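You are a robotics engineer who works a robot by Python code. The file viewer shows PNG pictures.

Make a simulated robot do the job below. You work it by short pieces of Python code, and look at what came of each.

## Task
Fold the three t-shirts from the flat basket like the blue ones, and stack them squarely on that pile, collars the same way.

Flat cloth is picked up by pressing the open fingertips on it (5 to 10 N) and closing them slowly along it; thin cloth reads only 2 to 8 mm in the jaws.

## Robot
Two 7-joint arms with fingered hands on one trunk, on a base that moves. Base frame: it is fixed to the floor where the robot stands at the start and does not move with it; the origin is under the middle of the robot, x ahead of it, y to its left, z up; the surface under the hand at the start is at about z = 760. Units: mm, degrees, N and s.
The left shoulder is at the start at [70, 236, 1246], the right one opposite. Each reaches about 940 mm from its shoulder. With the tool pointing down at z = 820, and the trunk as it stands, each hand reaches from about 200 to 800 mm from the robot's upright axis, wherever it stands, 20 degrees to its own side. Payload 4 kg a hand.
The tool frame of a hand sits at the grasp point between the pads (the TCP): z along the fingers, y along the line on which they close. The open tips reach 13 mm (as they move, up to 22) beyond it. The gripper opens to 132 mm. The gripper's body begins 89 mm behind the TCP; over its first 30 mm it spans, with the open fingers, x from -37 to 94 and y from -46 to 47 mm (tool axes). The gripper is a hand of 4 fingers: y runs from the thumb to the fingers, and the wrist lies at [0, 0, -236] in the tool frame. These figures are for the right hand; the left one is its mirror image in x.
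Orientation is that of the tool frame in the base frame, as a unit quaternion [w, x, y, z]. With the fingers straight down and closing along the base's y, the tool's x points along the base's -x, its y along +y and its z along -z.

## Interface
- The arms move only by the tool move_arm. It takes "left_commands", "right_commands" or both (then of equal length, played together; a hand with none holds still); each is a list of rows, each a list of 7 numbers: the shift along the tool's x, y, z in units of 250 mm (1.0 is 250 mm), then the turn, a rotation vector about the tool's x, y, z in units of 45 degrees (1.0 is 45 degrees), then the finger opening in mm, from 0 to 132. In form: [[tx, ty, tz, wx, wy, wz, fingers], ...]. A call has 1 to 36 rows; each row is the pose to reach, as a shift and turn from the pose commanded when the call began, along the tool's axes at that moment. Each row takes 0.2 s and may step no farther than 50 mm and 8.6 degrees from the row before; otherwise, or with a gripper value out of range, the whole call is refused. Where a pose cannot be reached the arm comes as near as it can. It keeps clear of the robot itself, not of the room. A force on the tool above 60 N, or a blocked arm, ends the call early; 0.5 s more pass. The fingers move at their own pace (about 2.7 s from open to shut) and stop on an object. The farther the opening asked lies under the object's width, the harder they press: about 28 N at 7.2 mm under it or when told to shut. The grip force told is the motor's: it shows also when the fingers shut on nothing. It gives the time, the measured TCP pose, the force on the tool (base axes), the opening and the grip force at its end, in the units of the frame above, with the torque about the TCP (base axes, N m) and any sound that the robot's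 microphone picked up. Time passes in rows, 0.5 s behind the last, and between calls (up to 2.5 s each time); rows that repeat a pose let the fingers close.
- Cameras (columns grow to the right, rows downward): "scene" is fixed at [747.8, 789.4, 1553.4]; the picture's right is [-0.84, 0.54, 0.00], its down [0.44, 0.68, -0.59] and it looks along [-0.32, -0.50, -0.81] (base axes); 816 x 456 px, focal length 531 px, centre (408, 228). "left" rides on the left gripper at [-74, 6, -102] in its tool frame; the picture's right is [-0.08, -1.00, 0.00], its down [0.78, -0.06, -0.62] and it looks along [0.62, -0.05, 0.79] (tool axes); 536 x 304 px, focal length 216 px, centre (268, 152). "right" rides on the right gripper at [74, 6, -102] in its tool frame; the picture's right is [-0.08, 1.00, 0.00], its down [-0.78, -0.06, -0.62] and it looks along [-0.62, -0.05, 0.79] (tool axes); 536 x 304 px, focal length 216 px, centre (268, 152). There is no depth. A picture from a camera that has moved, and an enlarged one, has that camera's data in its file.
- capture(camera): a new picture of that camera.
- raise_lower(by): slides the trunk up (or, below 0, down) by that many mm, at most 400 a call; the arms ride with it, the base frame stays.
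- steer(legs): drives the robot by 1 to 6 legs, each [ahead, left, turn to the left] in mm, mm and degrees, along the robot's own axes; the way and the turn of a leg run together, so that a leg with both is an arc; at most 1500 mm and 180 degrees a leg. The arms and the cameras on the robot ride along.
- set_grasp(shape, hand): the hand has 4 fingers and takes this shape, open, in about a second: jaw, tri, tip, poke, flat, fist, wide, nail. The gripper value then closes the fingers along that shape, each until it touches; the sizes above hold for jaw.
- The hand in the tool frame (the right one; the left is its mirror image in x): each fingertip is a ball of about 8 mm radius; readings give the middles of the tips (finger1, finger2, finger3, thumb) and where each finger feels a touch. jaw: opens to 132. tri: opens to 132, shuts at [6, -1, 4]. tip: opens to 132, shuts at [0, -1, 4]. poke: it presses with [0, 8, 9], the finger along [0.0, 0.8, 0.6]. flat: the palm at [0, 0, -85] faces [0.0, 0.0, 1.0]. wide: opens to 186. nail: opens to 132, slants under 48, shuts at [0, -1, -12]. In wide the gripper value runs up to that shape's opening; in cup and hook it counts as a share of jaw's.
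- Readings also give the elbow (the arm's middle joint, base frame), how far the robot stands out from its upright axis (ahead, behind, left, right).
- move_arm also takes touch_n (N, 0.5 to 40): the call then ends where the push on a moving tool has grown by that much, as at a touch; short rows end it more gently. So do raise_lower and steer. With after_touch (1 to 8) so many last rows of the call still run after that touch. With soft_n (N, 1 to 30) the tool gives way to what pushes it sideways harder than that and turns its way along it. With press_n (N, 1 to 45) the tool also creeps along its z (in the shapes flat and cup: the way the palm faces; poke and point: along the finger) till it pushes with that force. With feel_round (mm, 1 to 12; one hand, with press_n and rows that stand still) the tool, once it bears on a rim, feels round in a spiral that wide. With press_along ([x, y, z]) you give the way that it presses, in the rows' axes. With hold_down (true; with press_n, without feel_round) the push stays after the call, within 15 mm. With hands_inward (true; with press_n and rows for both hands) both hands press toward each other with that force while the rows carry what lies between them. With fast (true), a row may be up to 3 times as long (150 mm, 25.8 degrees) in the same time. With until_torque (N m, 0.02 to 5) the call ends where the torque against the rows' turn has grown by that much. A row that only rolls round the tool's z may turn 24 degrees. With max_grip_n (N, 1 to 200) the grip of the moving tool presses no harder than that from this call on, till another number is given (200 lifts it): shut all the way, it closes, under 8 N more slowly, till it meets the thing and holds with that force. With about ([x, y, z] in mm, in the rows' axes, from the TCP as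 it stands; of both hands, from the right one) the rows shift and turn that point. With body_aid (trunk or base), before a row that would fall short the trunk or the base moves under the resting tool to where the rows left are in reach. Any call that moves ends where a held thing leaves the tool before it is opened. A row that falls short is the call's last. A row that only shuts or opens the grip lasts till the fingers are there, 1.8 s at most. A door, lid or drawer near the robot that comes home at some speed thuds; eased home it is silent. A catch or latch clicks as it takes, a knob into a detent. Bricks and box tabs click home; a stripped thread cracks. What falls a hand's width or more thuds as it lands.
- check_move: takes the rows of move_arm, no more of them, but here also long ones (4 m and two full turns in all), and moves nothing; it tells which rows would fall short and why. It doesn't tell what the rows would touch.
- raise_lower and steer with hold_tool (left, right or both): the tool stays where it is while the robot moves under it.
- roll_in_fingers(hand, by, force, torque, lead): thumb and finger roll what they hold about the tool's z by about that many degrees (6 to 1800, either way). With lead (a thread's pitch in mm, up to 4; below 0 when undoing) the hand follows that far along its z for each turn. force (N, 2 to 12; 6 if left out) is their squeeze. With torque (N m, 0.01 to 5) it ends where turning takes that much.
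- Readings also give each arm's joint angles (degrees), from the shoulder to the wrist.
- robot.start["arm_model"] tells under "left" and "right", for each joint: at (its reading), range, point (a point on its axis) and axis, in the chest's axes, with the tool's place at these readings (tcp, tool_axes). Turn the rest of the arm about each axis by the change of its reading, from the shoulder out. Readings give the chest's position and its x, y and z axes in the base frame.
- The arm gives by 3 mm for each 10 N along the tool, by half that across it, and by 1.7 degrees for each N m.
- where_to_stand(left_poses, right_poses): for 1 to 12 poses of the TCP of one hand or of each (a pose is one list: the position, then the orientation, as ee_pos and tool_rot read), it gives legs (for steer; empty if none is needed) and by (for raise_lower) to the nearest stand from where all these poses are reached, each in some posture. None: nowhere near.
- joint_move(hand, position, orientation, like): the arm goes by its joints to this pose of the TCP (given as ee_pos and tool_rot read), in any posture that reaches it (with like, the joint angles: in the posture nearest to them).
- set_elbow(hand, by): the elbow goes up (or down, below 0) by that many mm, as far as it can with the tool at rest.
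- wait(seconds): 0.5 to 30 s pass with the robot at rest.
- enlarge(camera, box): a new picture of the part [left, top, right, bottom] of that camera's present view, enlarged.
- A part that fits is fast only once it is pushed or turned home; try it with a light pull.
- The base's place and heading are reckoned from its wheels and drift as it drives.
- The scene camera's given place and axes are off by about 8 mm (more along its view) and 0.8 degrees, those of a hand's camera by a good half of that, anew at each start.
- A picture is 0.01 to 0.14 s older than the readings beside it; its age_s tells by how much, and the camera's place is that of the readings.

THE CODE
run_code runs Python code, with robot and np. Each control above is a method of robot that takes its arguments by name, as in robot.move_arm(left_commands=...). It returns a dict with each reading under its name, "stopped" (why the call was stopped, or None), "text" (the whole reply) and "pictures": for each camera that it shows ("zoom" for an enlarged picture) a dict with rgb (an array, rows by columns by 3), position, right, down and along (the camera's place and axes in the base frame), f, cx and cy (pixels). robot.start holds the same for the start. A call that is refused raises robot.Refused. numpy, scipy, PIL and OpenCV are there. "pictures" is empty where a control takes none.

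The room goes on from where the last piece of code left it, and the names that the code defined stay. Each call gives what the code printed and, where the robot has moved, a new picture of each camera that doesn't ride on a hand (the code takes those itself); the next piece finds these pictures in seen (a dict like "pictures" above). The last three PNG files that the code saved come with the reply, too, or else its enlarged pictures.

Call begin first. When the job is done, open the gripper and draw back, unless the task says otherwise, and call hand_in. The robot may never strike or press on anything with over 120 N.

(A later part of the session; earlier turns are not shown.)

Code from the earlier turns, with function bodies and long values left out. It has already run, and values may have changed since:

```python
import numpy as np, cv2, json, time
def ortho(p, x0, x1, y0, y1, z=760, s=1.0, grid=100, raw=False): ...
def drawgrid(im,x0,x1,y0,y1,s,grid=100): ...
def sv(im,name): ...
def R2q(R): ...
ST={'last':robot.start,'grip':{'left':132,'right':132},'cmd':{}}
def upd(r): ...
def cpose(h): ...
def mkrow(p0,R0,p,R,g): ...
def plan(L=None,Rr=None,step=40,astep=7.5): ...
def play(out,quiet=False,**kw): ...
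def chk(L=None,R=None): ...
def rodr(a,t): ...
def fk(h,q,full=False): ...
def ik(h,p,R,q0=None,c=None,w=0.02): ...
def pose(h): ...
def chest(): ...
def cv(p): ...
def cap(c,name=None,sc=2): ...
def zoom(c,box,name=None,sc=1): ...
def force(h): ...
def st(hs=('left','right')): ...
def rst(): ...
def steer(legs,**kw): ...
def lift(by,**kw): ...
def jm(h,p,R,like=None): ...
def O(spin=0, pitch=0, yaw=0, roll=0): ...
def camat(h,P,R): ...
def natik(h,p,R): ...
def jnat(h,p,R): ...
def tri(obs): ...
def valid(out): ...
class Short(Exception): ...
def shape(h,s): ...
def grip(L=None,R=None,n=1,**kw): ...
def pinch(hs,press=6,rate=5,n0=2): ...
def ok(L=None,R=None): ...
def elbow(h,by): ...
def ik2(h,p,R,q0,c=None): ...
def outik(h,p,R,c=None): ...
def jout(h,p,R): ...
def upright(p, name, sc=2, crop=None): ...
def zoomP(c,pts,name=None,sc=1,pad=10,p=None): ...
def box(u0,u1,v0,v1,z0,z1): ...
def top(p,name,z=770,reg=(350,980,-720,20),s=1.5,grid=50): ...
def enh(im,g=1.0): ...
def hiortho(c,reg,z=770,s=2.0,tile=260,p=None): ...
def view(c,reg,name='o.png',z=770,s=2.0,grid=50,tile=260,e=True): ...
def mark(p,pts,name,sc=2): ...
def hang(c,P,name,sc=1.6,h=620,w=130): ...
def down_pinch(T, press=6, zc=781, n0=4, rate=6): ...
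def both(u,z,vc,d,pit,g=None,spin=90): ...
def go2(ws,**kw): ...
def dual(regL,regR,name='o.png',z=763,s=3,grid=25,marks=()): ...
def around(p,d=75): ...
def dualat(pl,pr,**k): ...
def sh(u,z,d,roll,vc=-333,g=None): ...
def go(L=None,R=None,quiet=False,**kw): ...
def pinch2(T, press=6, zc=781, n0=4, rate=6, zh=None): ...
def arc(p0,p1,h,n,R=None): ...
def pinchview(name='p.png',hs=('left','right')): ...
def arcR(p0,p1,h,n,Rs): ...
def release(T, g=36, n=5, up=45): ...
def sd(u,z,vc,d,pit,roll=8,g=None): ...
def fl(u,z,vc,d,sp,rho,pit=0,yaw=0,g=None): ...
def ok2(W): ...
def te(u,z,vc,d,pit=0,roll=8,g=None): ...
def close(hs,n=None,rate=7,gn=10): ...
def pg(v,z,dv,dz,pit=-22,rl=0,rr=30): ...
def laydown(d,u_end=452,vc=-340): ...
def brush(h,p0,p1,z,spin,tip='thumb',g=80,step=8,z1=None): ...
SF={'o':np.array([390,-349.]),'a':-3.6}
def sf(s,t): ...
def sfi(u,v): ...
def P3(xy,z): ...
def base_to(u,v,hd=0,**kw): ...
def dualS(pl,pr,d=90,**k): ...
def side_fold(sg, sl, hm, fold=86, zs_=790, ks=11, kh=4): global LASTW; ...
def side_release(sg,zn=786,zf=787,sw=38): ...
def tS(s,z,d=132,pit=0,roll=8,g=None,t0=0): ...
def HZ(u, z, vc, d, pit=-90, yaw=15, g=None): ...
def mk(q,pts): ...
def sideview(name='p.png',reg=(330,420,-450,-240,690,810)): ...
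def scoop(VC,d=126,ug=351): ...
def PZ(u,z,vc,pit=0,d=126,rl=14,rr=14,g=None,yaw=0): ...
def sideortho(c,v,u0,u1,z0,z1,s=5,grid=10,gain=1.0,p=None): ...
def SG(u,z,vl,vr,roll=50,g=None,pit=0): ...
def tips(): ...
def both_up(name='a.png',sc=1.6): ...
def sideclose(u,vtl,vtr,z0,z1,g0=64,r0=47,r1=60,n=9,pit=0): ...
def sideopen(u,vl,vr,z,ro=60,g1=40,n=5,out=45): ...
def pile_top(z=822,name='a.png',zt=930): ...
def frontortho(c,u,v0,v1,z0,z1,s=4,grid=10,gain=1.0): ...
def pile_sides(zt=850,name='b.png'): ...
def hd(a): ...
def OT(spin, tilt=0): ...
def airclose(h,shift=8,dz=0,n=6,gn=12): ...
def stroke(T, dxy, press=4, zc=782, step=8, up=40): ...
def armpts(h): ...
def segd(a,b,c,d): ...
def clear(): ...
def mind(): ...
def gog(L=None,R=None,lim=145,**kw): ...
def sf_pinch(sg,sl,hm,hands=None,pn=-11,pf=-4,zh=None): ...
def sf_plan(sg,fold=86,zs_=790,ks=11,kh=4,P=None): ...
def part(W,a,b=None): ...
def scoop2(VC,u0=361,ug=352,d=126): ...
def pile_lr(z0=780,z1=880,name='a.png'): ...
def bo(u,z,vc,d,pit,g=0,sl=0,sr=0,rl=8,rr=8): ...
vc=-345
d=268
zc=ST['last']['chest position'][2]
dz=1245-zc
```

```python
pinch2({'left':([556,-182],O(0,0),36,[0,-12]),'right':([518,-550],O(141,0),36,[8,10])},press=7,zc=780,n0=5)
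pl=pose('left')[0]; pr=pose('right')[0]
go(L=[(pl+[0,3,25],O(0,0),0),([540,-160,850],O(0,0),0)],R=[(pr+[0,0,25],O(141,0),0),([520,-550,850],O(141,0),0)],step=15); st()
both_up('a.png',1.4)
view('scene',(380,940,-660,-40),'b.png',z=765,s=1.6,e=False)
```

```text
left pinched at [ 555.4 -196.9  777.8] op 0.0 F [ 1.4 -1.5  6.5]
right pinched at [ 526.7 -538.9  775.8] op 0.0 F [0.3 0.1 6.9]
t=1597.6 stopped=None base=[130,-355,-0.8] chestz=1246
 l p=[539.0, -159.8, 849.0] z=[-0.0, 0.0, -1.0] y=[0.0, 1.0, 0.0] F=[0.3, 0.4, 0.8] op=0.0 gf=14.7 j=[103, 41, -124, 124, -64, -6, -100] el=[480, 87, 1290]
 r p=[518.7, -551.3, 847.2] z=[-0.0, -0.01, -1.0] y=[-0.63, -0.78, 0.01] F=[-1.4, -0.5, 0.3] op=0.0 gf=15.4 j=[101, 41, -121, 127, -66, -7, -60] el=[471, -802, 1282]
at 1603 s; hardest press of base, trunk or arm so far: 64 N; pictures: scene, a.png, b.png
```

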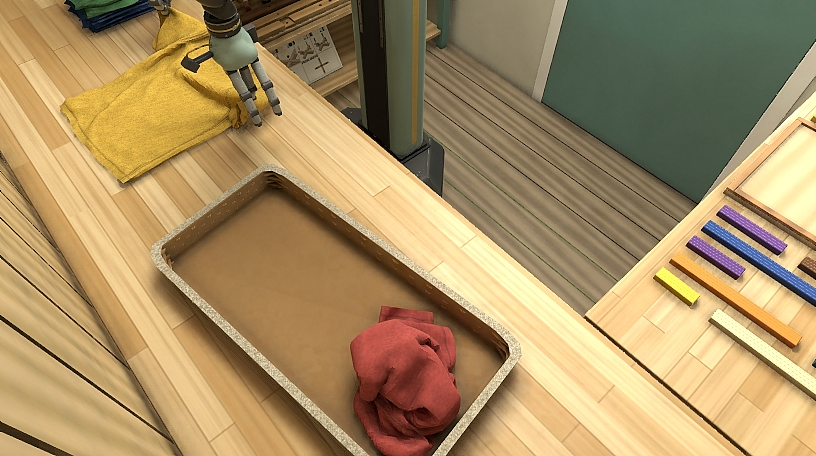

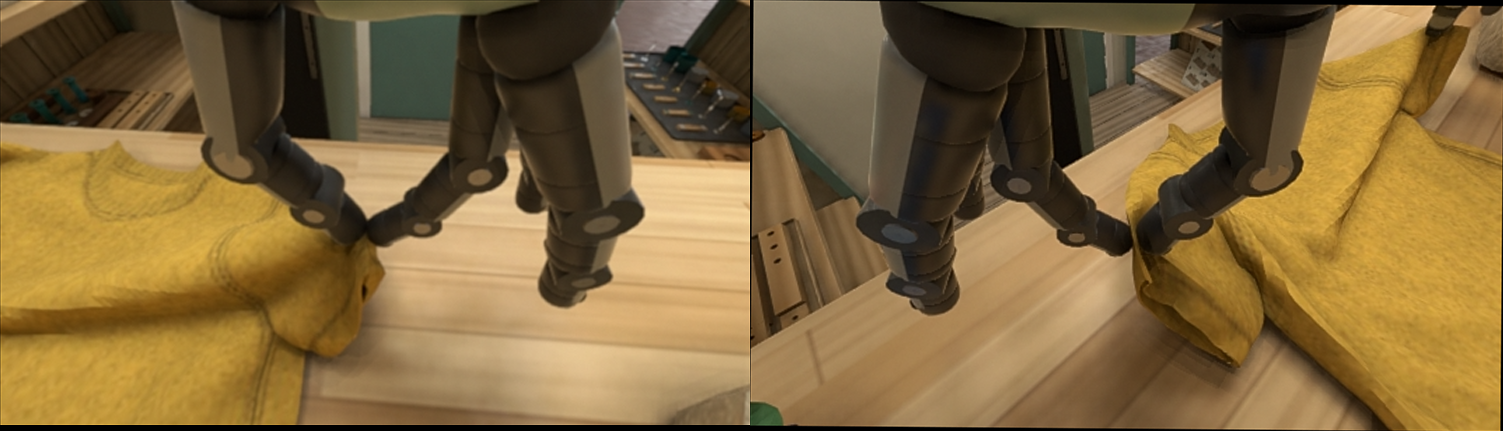

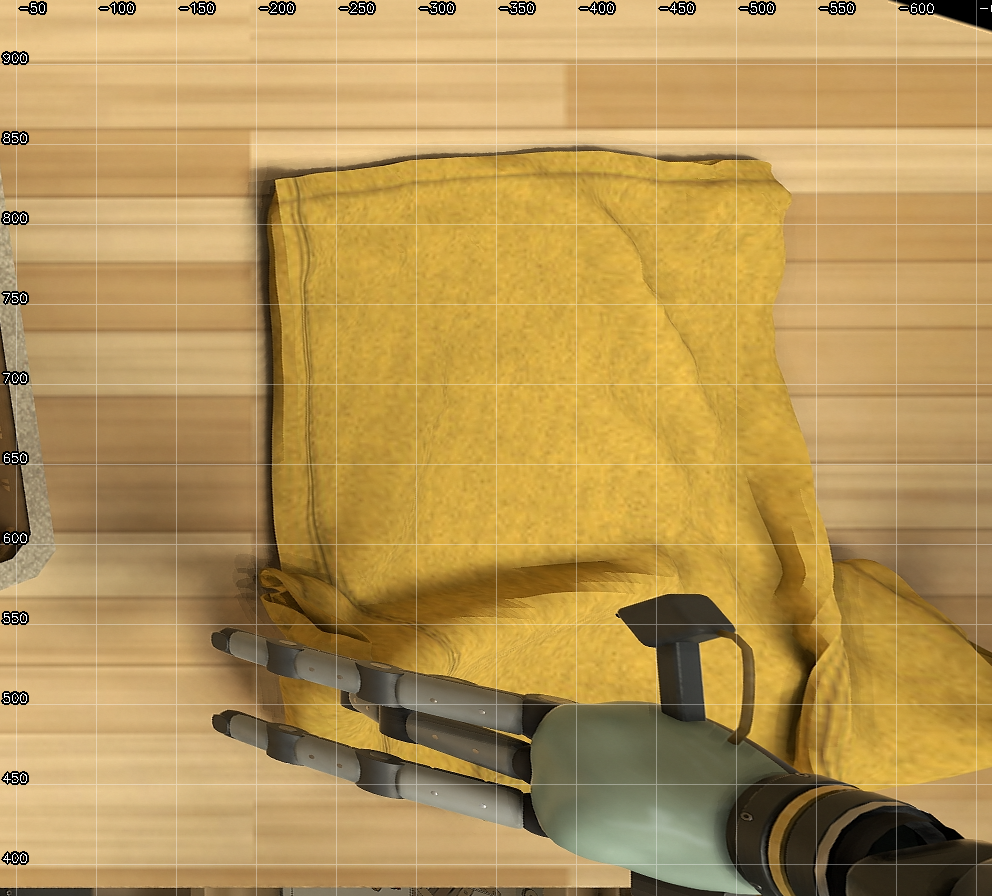

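```python
go(L=[([520,-128,835],O(30,0),0),([508,-116,800],O(45,0),0),([508,-116,783],O(45,0),0)],R=[([512,-572,835],O(138,0),0),([508,-580,800],O(135,0),0),([508,-580,783],O(135,0),0)],step=14); print(force('left'),force('right'))
release({'left':[-12,12],'right':[-12,-12]},g=36,up=50)
go(L=[([500,-150,900],O(90,0),120)],R=[([500,-550,900],O(90,0),120)],step=40); st()
dual((390,660,-370,-80),(390,660,-620,-330),'c.png',z=766,s=2.6,grid=25)
view('scene',(380,940,-660,-40),'b.png',z=765,s=1.6,e=False)
```

```text
[ 0.22091776 -0.53962519  1.3       ] [0.63847458 0.20579167 0.3       ]
t=1612.0 stopped=None base=[130,-355,-0.8] chestz=1245
 l p=[500.5, -148.7, 899.1] z=[-0.01, 0.0, -1.0] y=[-1.0, 0.0, 0.01] F=[0.2, -0.3, 0.0] op=114.6 gf=0.0 j=[104, 48, -114, 136, -74, -3, -4] el=[454, 120, 1291]
 r p=[498.6, -550.8, 897.5] z=[-0.0, -0.0, -1.0] y=[-1.0, -0.01, 0.0] F=[0.1, 0.4, 0.7] op=115.4 gf=0.1 j=[105, 44, -115, 135, -72, -2, -3] el=[458, -818, 1302]
at 1612 s; hardest press of base, trunk or arm so far: 64 N; pictures: scene, c.png, b.png
```

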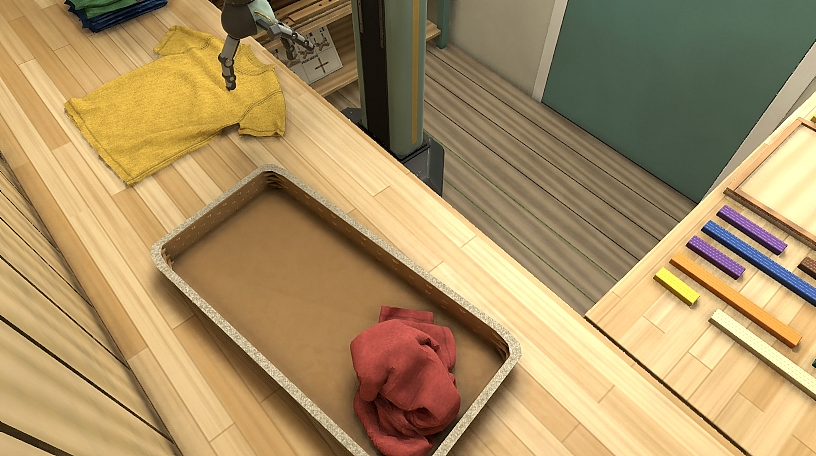

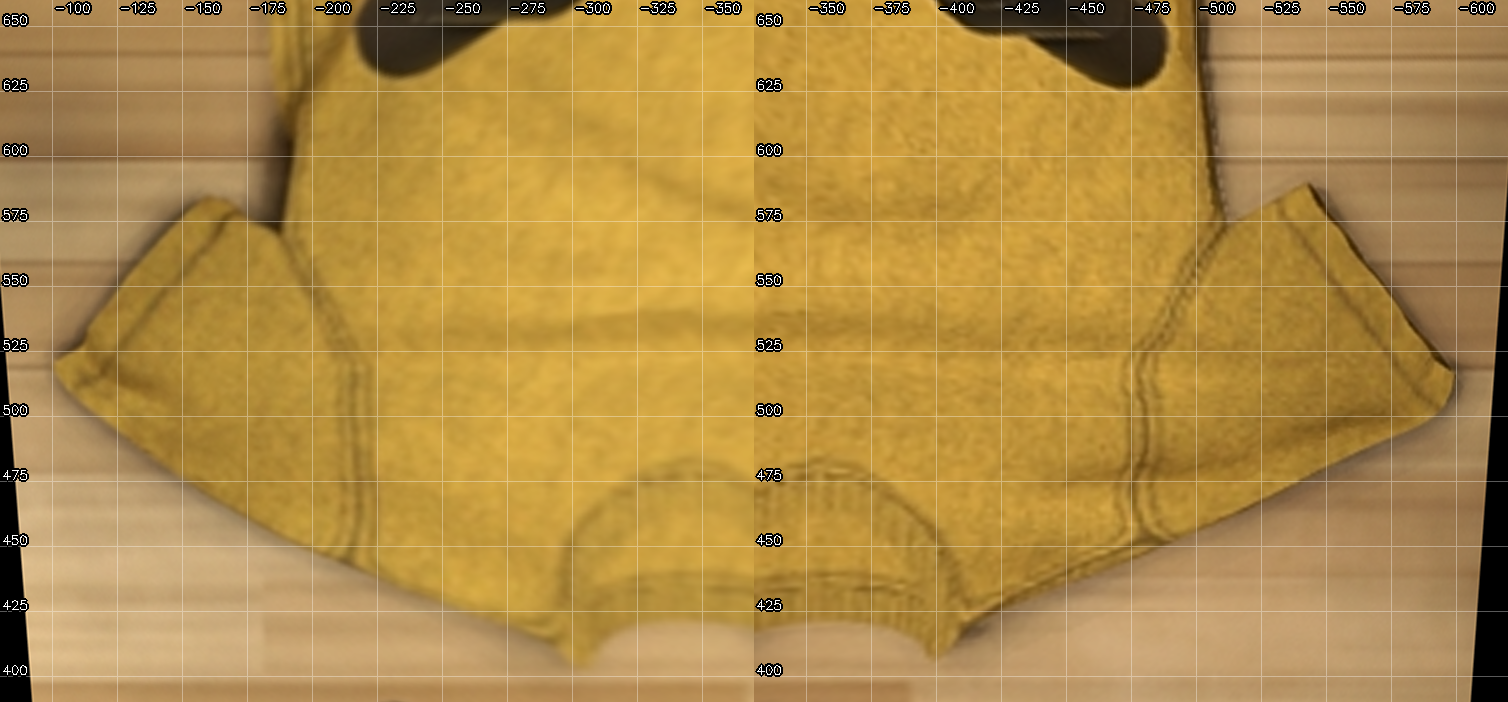

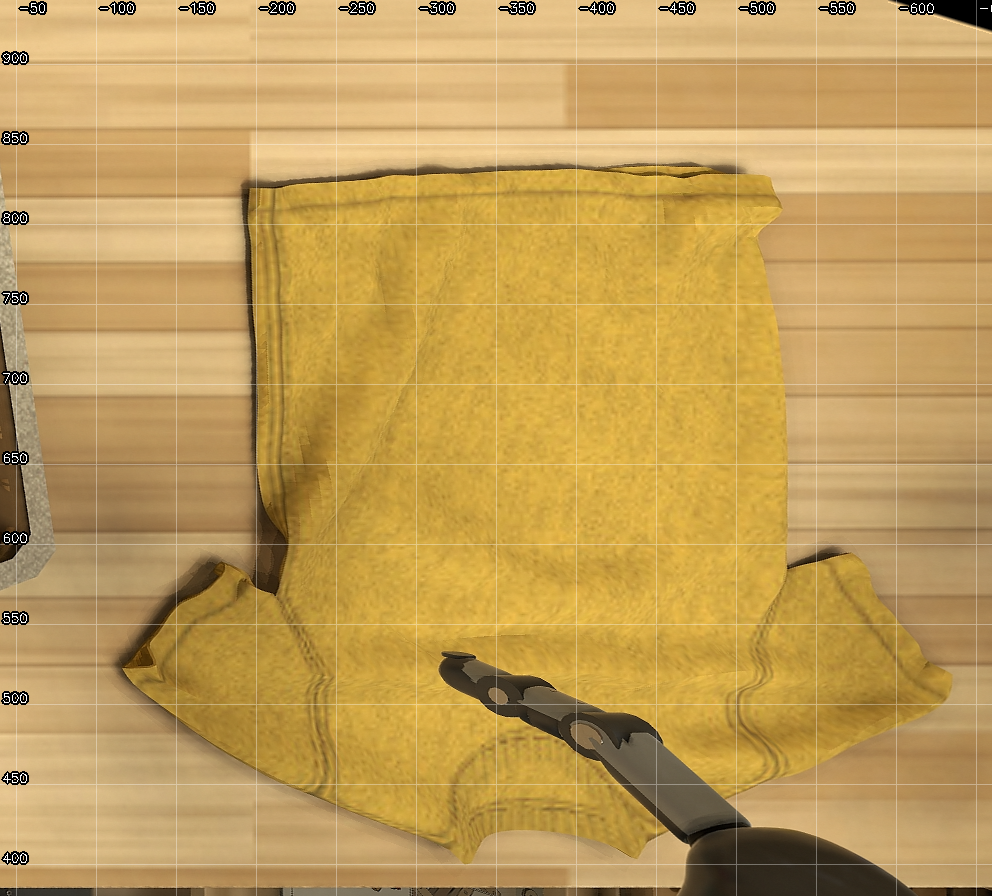

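```python
base_to(170,-350)
go2([PZ(770,890,-340,-4,d=380,g=125,rl=0,rr=0)],step=45); st()
dual((640,880,-380,-120),(640,880,-570,-310),'c.png',z=765,s=2.9,grid=25)
```

```text
t=1615.3 stopped=None base=[169,-348,-0.7] chestz=1247
 l p=[768.4, -152.4, 893.3] z=[0.07, -0.0, -1.0] y=[-1.0, -0.0, -0.07] F=[0.4, -0.3, 0.1] op=126.3 gf=0.0 j=[102, 31, -118, 89, -67, 7, -32] el=[551, 38, 1299]
 r p=[770.0, -530.0, 890.6] z=[0.07, -0.0, -1.0] y=[-1.0, -0.0, -0.07] F=[-0.6, -0.3, 0.8] op=124.4 gf=0.0 j=[100, 27, -115, 86, -68, 7, -32] el=[556, -721, 1293]
at 1615 s; hardest press of base, trunk or arm so far: 64 N; pictures: scene, c.png
```

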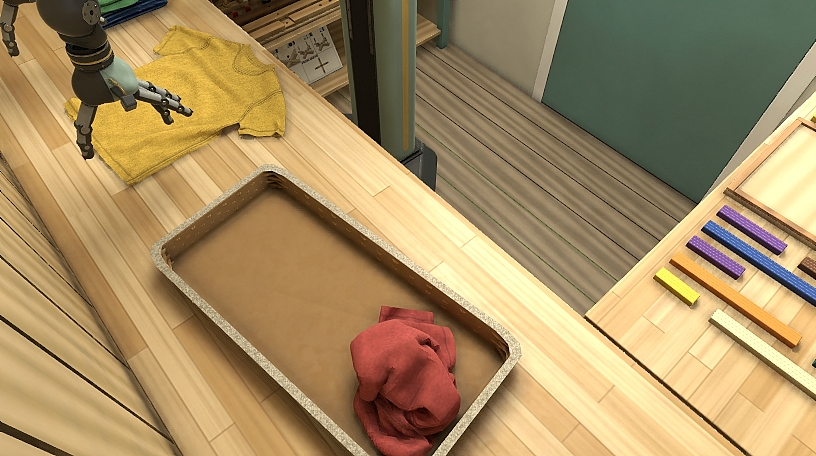

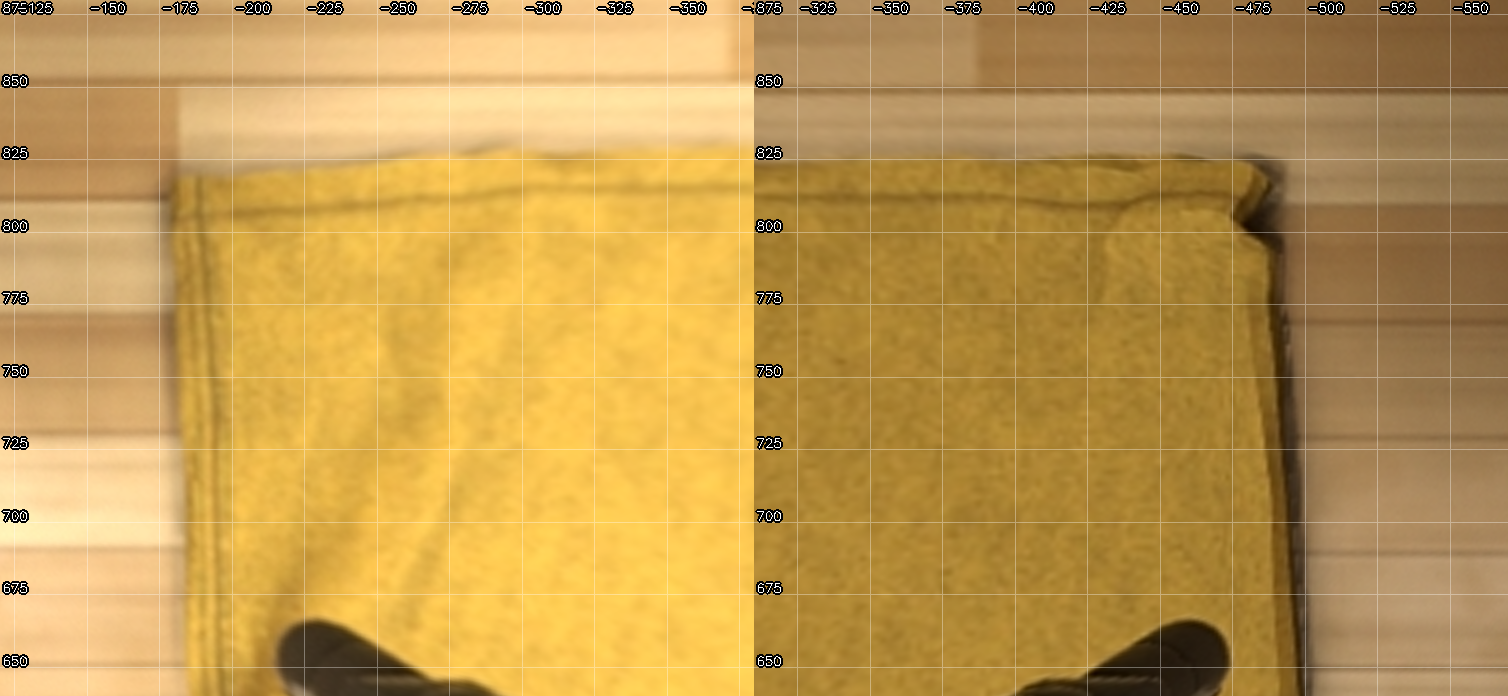

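```python
SF.update(o=np.array([404.5,-350.]),a=2.0)
go2([PZ(640,930,-340,-4,d=330,g=36,rl=0,rr=0)],step=45)
base_to(195,-505)
A=SF['a']; sl=(112,-231); hm=(408,-154)
print(sf(*sl),sf(*hm))
gog(L=[([600,-370,930],O(135,-8),36),([520,-440,900],O(180+A,-11),36)],R=[([720,-650,920],O(45,-4),36),([812,-600,890],O(A,-4),36)],step=45)
gog(L=[(P3(sf(*sl),860),O(180+A,-11),36),(P3(sf(*sl),825),O(180+A,-11),36)],R=[(P3(sf(*hm),860),O(A,-4),36),(P3(sf(*hm),825),O(A,-4),36)],step=40); st()
dualS(sf(*sl),sf(*hm),d=70,name='c.png',z=765,s=4.5)
```

```text
[ 524.49355636 -576.95053741] [ 817.62597992 -489.66719271]
gap 312; gap 346; 
gap 194; gap 191; 
t=1625.9 stopped=None base=[197,-506,-0.7] chestz=1246
 l p=[526.7, -574.5, 823.3] z=[0.19, 0.0, -0.98] y=[0.03, -1.0, 0.01] F=[0.8, 0.4, 0.6] op=36.5 gf=0.0 j=[96, -11, -117, 115, -68, -15, 127] el=[602, -373, 1269]
 r p=[818.6, -489.6, 825.3] z=[0.07, -0.0, -1.0] y=[-0.04, 1.0, -0.0] F=[0.6, -0.2, -0.2] op=36.6 gf=0.1 j=[88, -6, -113, 52, -68, 9, 58] el=[606, -684, 1224]
at 1626 s; hardest press of base, trunk or arm so far: 64 N; pictures: scene, c.png
```

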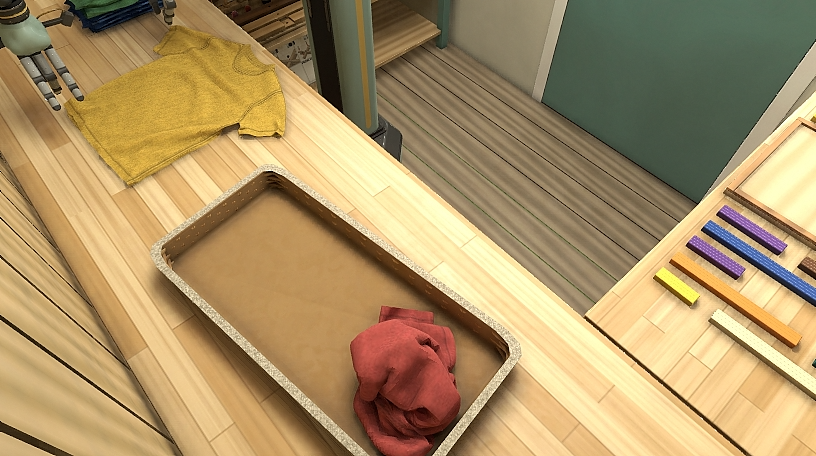

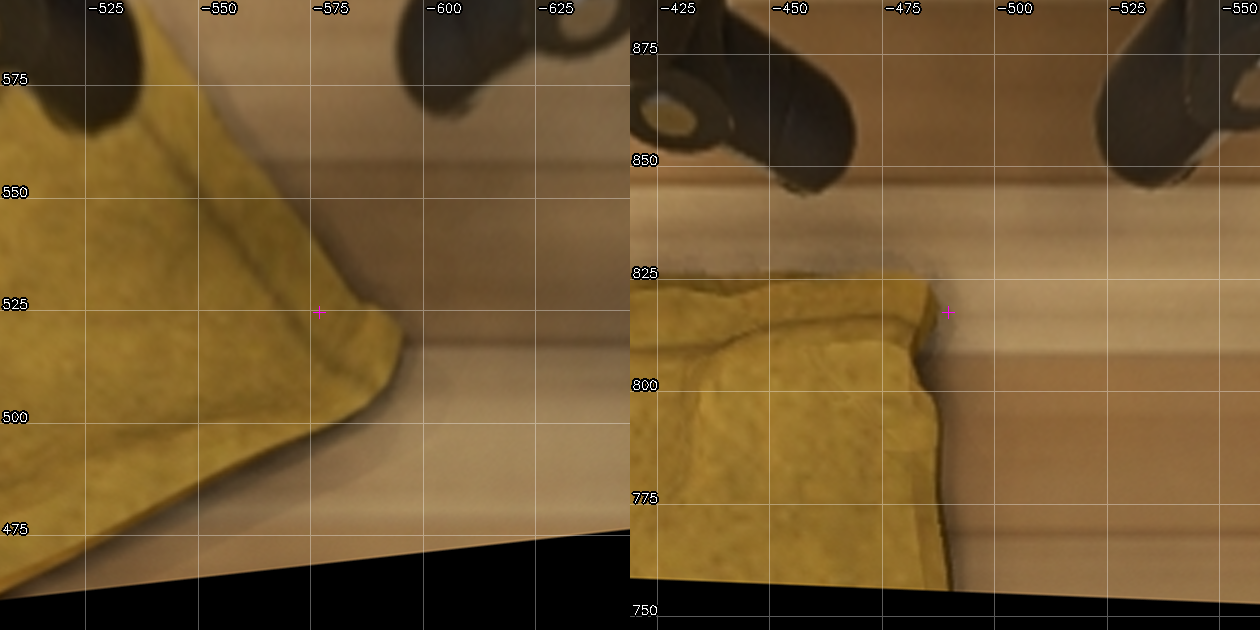

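```python
sl=(108,-231); hm=(404,-149)
sf_pinch(-1,sl,hm)
WW=sf_plan(-1,zs_=790)
go(**part(WW,0,4)); st(); print(mind())
both_up('a.png',1.4)
view('scene',(380,940,-660,-40),'b.png',z=765,s=1.6,e=False)
```

```text
left pinched at [ 522.6 -560.8  773.4] op 8.8 F [-0.6 -1.   7.5]
right pinched at [ 815.5 -472.4  773.5] op 10.6 F [ 0.6 -2.1  7. ]
gap 176
near [ 111. -215.   21.] far [ 406. -137.  -43.]
!! left off by 56.0 10.8
!! right off by 25.7 3.9
STOP: stopped in row 4 (left hand): the held thing left the tool; the commanded pose is now the measured one []
Traceback (most recent call last):
  File "code276", line 4, in <module>
    go(**part(WW,0,4)); st(); print(mind())
    ~~^^^^^^^^^^^^^^^^
  File "code47", line 5, in go
    if r['stopped'] and 'touch_n' not in kw: raise Short('stopped: '+str(r['stopped']))
                                             ^^^^^^^^^^^^^^^^^^^^^^^^^^^^^^^^^^^^^^^^^^
Short: stopped: stopped in row 4 (left hand): the held thing left the tool; the commanded pose is now the measured one
at 1632 s; hardest press of base, trunk or arm so far: 64 N; pictures: scene
```

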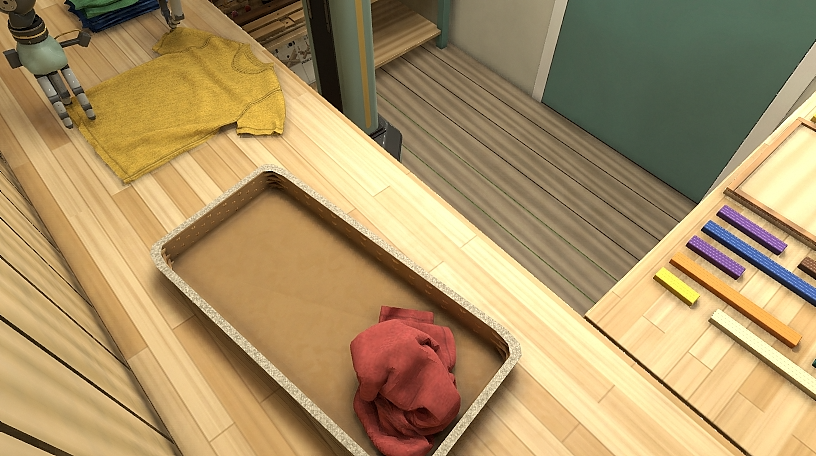

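```python
st(); print(mind())
both_up('a.png',1.4)
view('scene',(380,940,-660,-40),'b.png',z=765,s=1.6,e=False)
```

```text
t=1631.9 stopped=stopped in row 4 (left hand): the held thing left the tool; the commanded pose is now the measured one base=[197,-506,-0.7] chestz=1237
 l p=[522.6, -545.4, 815.8] z=[0.18, -0.16, -0.97] y=[0.01, -0.99, 0.17] F=[0.1, -0.5, 0.4] op=0.0 gf=4.0 j=[95, 2, -119, 126, -60, -27, 121] el=[617, -296, 1254]
 r p=[816.8, -468.9, 790.6] z=[0.11, 0.0, -0.99] y=[-0.03, 1.0, 0.0] F=[0.2, -1.4, 0.2] op=9.7 gf=14.7 j=[86, -10, -117, 49, -64, 8, 60] el=[597, -661, 1201]
211
at 1632 s; hardest press of base, trunk or arm so far: 64 N; pictures: a.png, b.png
```

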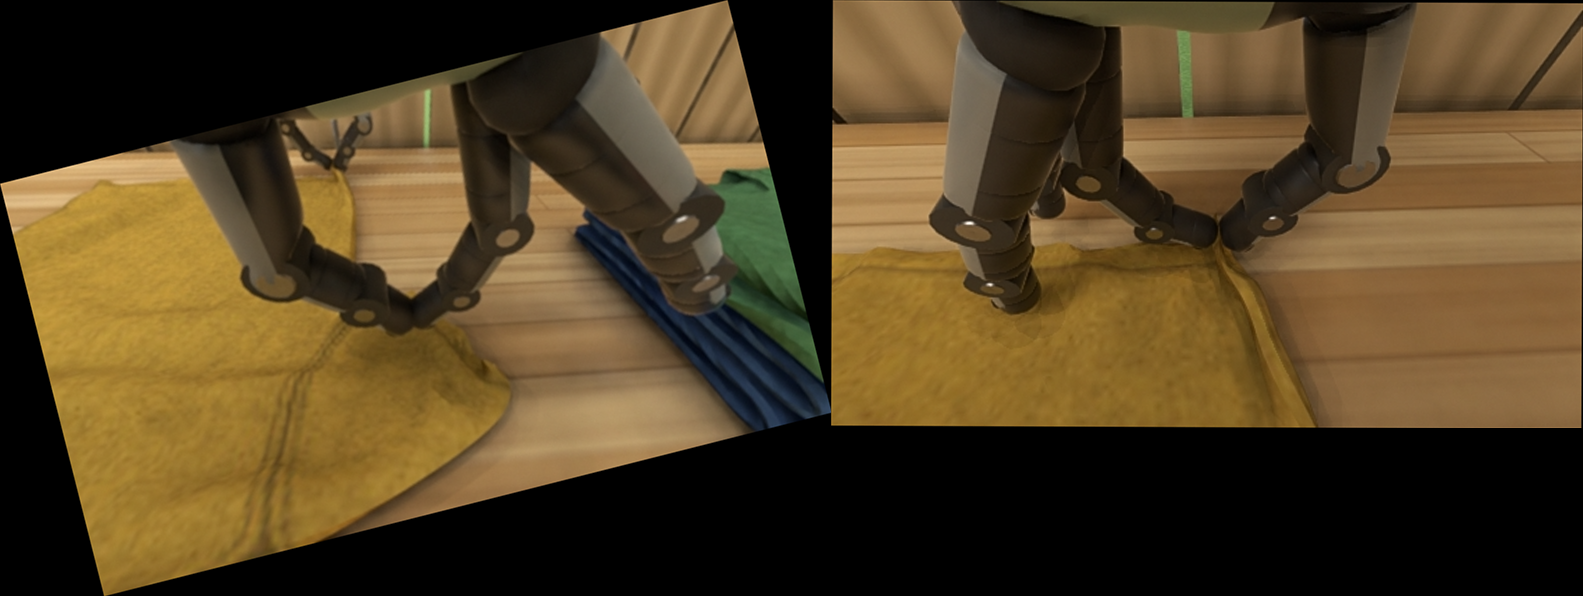

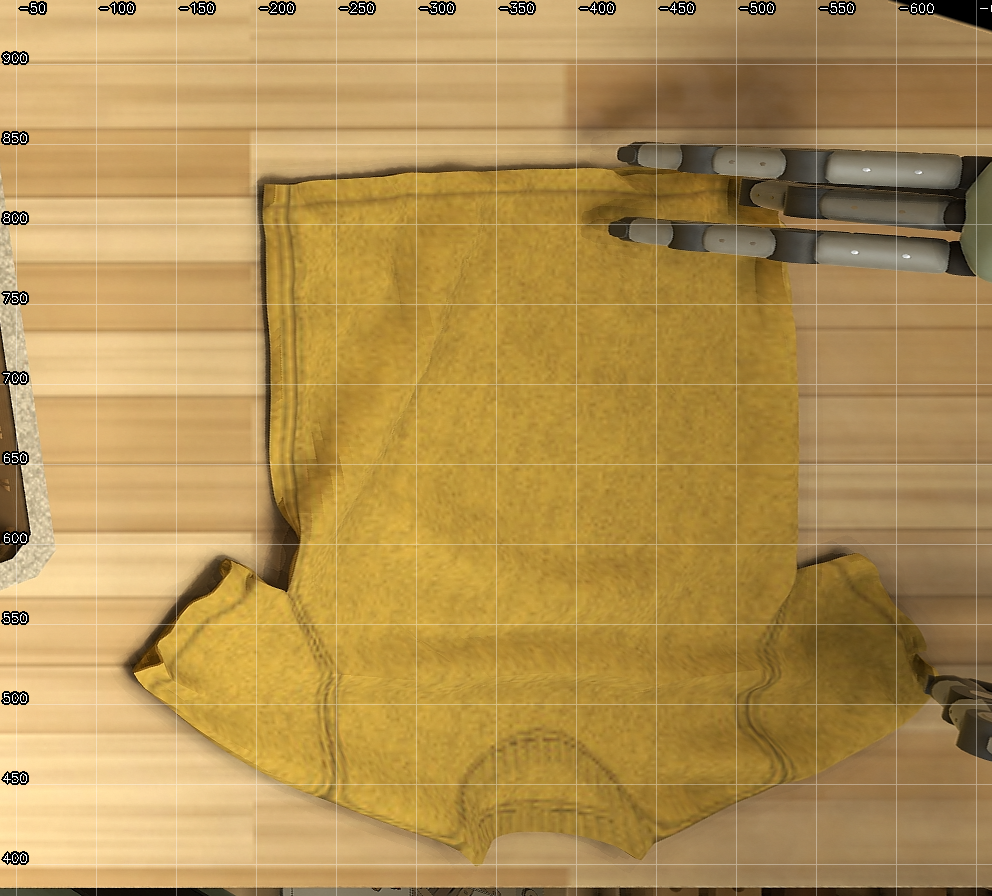

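```python
SF.update(o=np.array([404.5,-357.]),a=1.7); A=SF['a']
PF=np.array([815.5,-472.4,773.5])
sl=(112,-222)
go(L=[([522,-560,828],O(180+A,-11),36),(P3(sf(*sl),828),O(180+A,-11),36),(P3(sf(*sl),828),O(180+A,-11),36)],step=12,check=False); print(mind())
dual(around(sf(*sl),70),around(PF[:2],70),'c.png',z=765,s=4.5,marks=(sf(*sl),))
```

```text
166
at 1634 s; hardest press of base, trunk or arm so far: 64 N; pictures: scene, c.png
```

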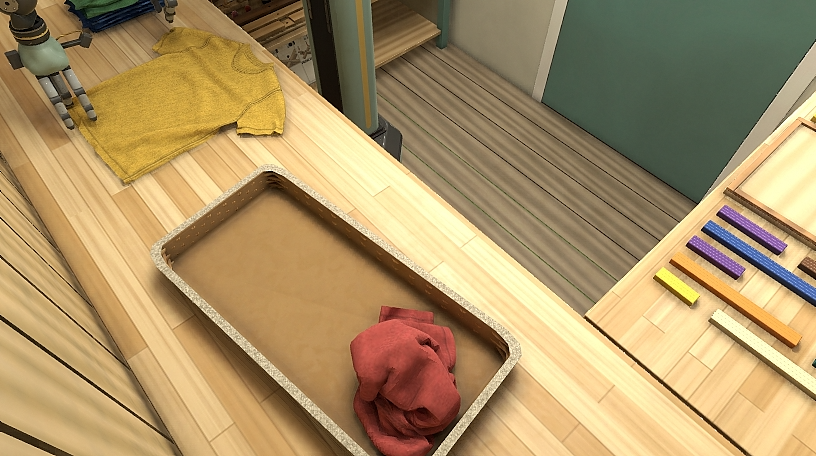

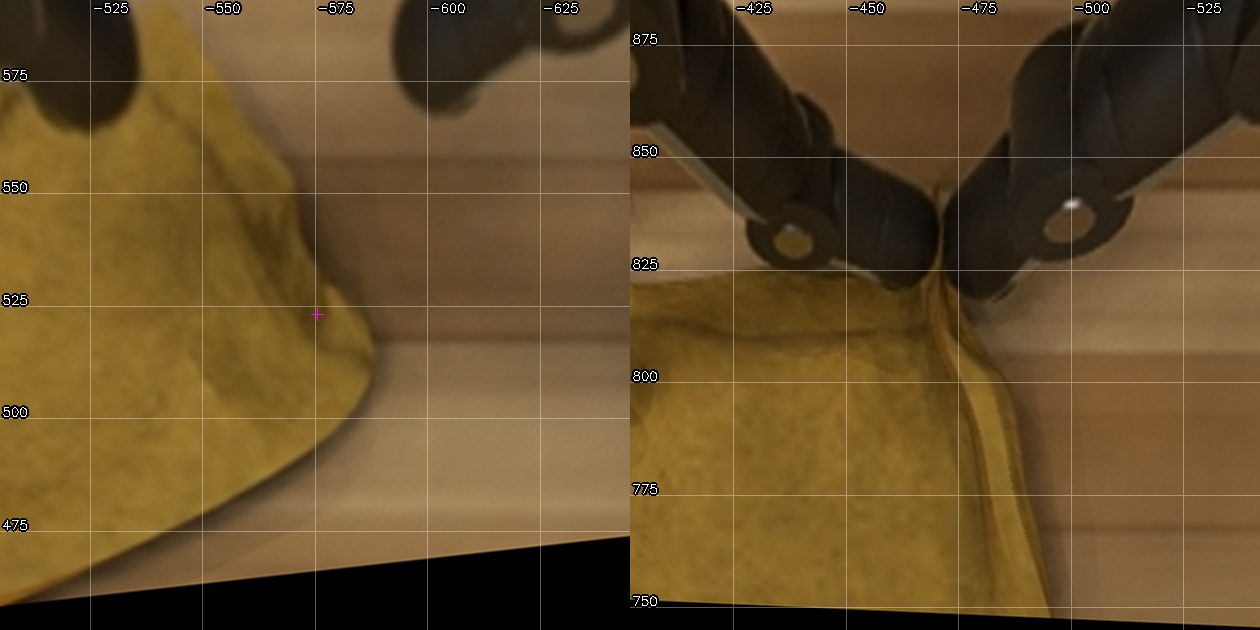

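```python
lat=sf(0,1)-sf(0,0)
pinch2({'left':([516,-574],O(180+A,-11),36,10*lat)},zc=780,press=8,n0=6); print(mind())
PN=pose('left')[0].copy()
go(L=[(PN+[0,1,12],O(180+A,-11),0),(PN+[0,6,35],O(180+A,-11),0)],step=8); st()
both_up('a.png',1.4)
```

```text
left pinched at [ 515.  -564.1  774.1] op 12.7 F [ 0.5 -2.5  9.1]
178
t=1640.0 stopped=None base=[197,-506,-0.7] chestz=1233
 l p=[516.1, -557.0, 808.0] z=[0.19, -0.0, -0.98] y=[0.03, -1.0, 0.01] F=[-0.6, -0.3, -0.3] op=9.0 gf=7.0 j=[96, -10, -118, 119, -68, -17, 129] el=[604, -366, 1254]
 r p=[816.2, -464.1, 788.7] z=[0.11, -0.0, -0.99] y=[-0.03, 1.0, -0.01] F=[-0.0, -0.1, 0.7] op=9.7 gf=14.6 j=[87, -10, -118, 50, -64, 9, 62] el=[599, -661, 1202]
at 1640 s; hardest press of base, trunk or arm so far: 64 N; pictures: scene, a.png
```

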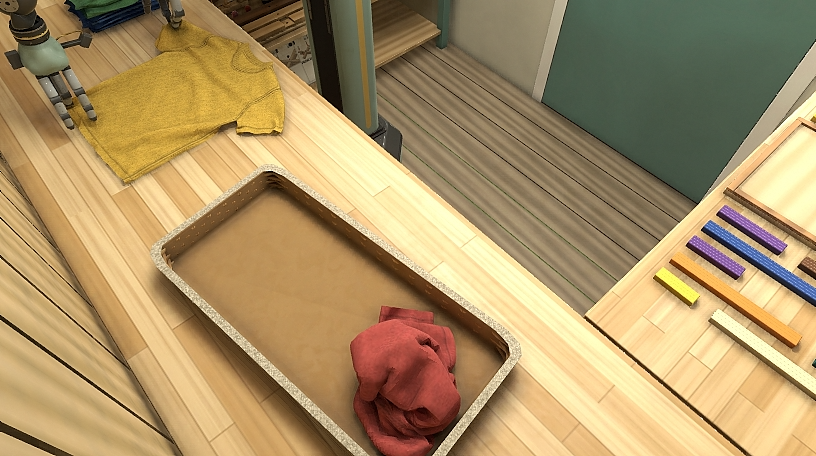

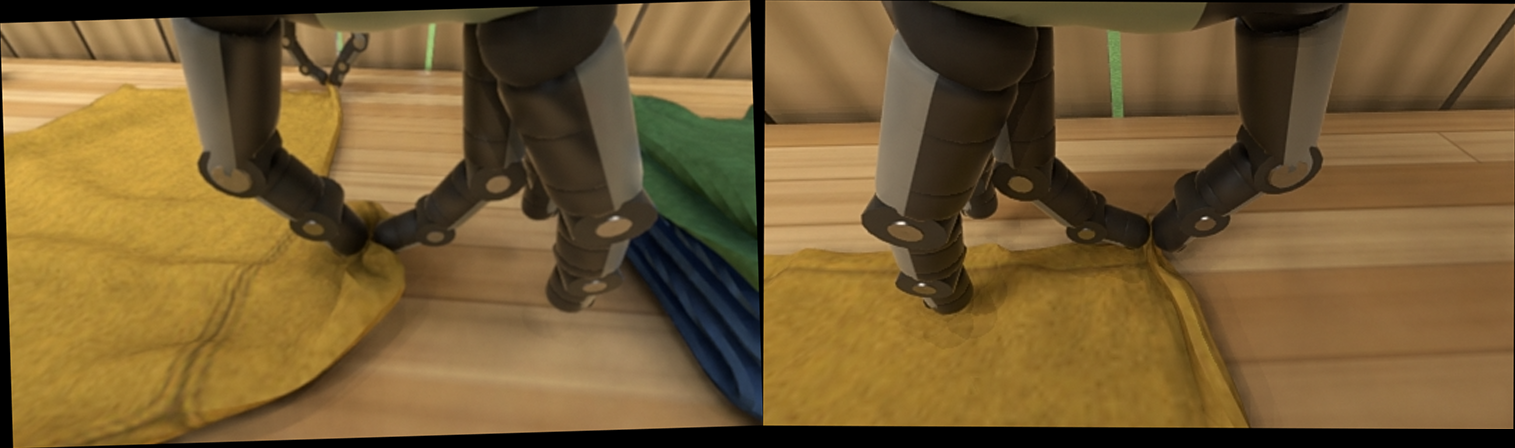

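```python
p=cpose('left'); go(L=[(p[0],p[1],0)]*4,check=False,max_grip_n=15); st()
WW=sf_plan(-1,zs_=790,P=(PN,PF))
print([np.round(w[0]).tolist() for w in WW['L']]); print([np.round(w[0]).tolist() for w in WW['R']])
go(**part(WW,1,5)); st(); print(mind())
both_up('a.png',1.4)
```

```text
t=1641.1 stopped=None base=[197,-506,-0.7] chestz=1233
 l p=[516.0, -557.3, 807.6] z=[0.19, -0.0, -0.98] y=[0.03, -1.0, 0.01] F=[-0.0, 1.2, 0.1] op=8.9 gf=7.2 j=[96, -10, -118, 119, -68, -17, 129] el=[604, -366, 1254]
 r p=[816.2, -464.1, 788.5] z=[0.11, -0.0, -0.99] y=[-0.03, 1.0, -0.01] F=[-0.8, 0.9, 0.0] op=9.7 gf=14.6 j=[87, -10, -118, 50, -64, 9, 62] el=[602, -660, 1198]
near [ 104. -210.   16.] far [ 407. -128.  -52.]
[[515.0, -560.0, 795.0], [514.0, -549.0, 816.0], [514.0, -531.0, 834.0], [513.0, -507.0, 849.0], [512.0, -480.0, 859.0], [511.0, -451.0, 864.0], [510.0, -422.0, 863.0], [509.0, -394.0, 857.0], [508.0, -371.0, 845.0], [508.0, -353.0, 830.0], [507.0, -342.0, 811.0], [507.0, -338.0, 790.0]]
[[815.0, -471.0, 781.0], [815.0, -467.0, 788.0], [815.0, -461.0, 795.0], [815.0, -454.0, 801.0], [815.0, -445.0, 805.0], [815.0, -435.0, 808.0], [815.0, -425.0, 809.0], [815.0, -416.0, 808.0], [814.0, -408.0, 805.0], [814.0, -402.0, 800.0], [814.0, -399.0, 794.0], [814.0, -397.0, 787.0]]
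t=1643.2 stopped=None base=[197,-506,-0.6] chestz=1232
 l p=[513.2, -478.7, 854.4] z=[0.1, -0.39, -0.92] y=[-0.01, -0.92, 0.39] F=[-0.3, 0.0, -0.4] op=5.0 gf=6.6 j=[98, 32, -123, 141, -43, -26, 96] el=[579, -114, 1261]
 r p=[812.6, -443.2, 806.5] z=[0.21, 0.0, -0.98] y=[-0.03, 1.0, -0.0] F=[-0.5, -0.3, -0.1] op=9.7 gf=15.3 j=[89, -8, -115, 59, -63, 0, 68] el=[600, -670, 1213]
252
at 1643 s; hardest press of base, trunk or arm so far: 64 N; pictures: scene, a.png
```

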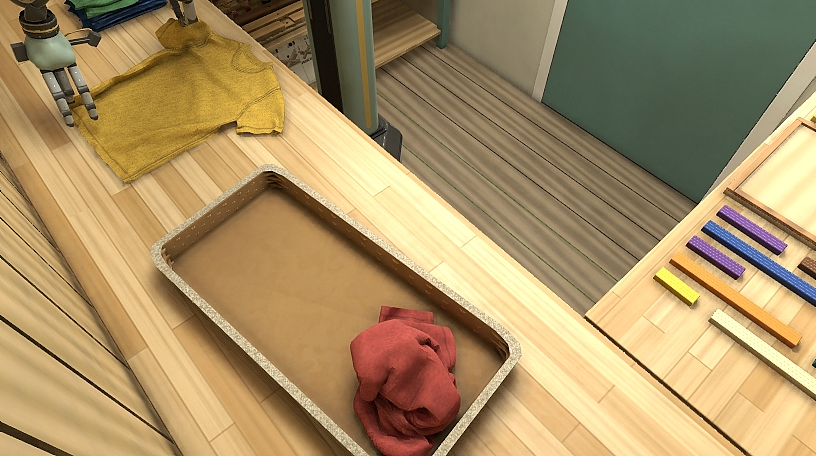

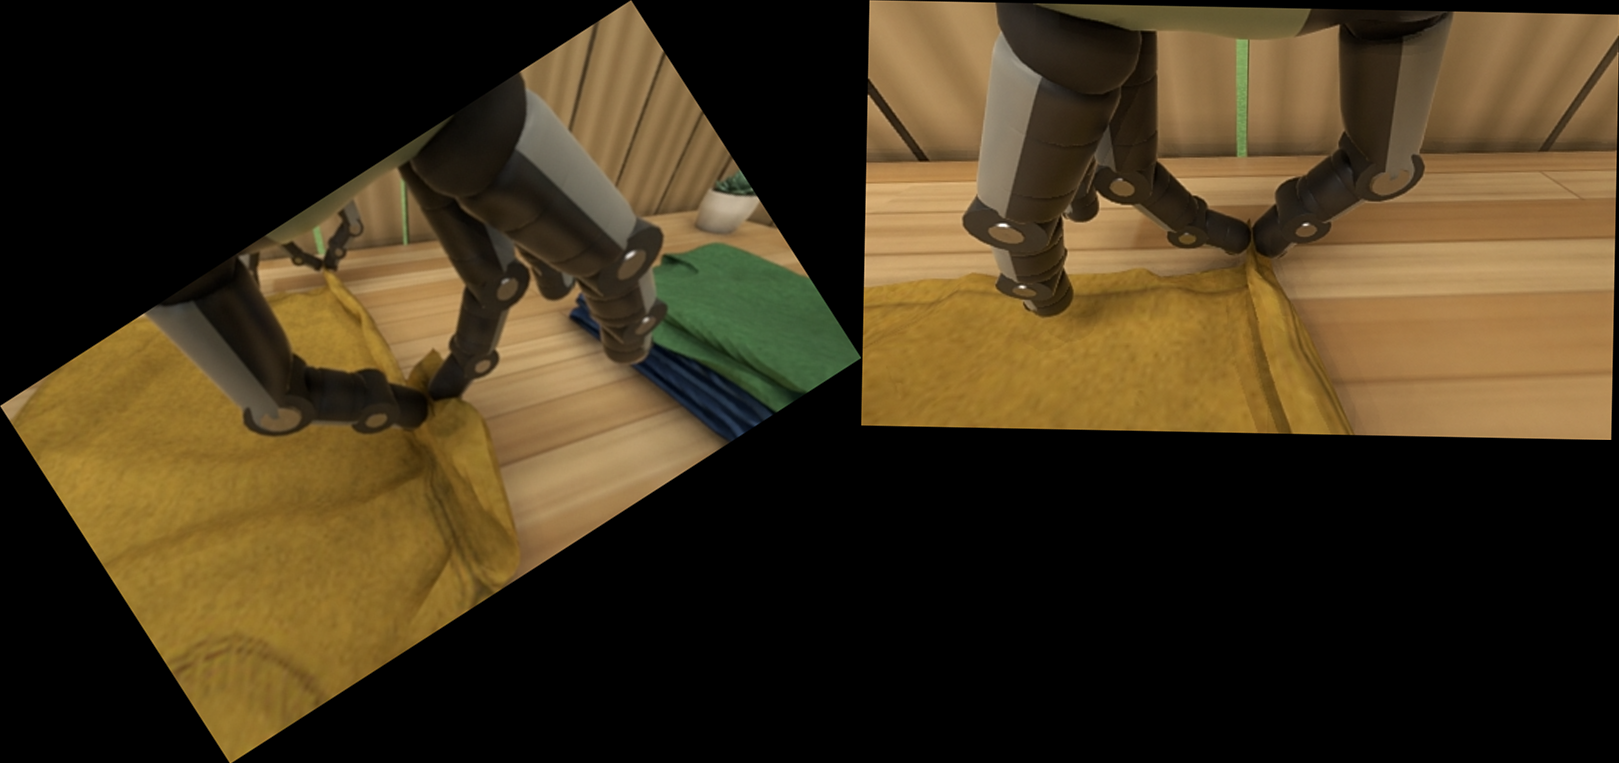

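```python
WW=sf_plan(-1,zs_=790,P=(PN,PF+[0,-9,0]))
go(**part(WW,5)); st(); print(mind())
both_up('a.png',1.4)
view('scene',(380,940,-660,-40),'b.png',z=765,s=1.6,e=False)
dual((400,660,-520,-260),(700,900,-520,-260),'c.png',z=768,s=3) if False else None
ims=[drawgrid(ortho(cap('left'),420,760,-520,-260,z=768,s=2.4,raw=True),420,760,-520,-260,2.4,25),drawgrid(ortho(cap('right'),560,900,-520,-260,z=768,s=2.4,raw=True),560,900,-520,-260,2.4,25)]
sv(np.hstack(ims),'c.png')
```

```text
near [ 104. -210.   16.] far [ 407. -136.  -44.]
t=1645.8 stopped=None base=[197,-506,-0.7] chestz=1231
 l p=[508.8, -334.9, 787.0] z=[-0.0, -0.42, -0.91] y=[0.03, -0.91, 0.42] F=[0.7, 0.5, 0.5] op=3.7 gf=6.8 j=[85, 67, -124, 134, -39, -13, 55] el=[428, 35, 1200]
 r p=[813.1, -389.0, 787.6] z=[0.31, 0.0, -0.95] y=[-0.03, 1.0, -0.0] F=[0.0, 0.1, -0.1] op=9.7 gf=14.9 j=[85, -17, -116, 52, -61, -6, 69] el=[589, -624, 1189]
273
at 1646 s; hardest press of base, trunk or arm so far: 64 N; pictures: scene, a.png, b.png, c.png
```

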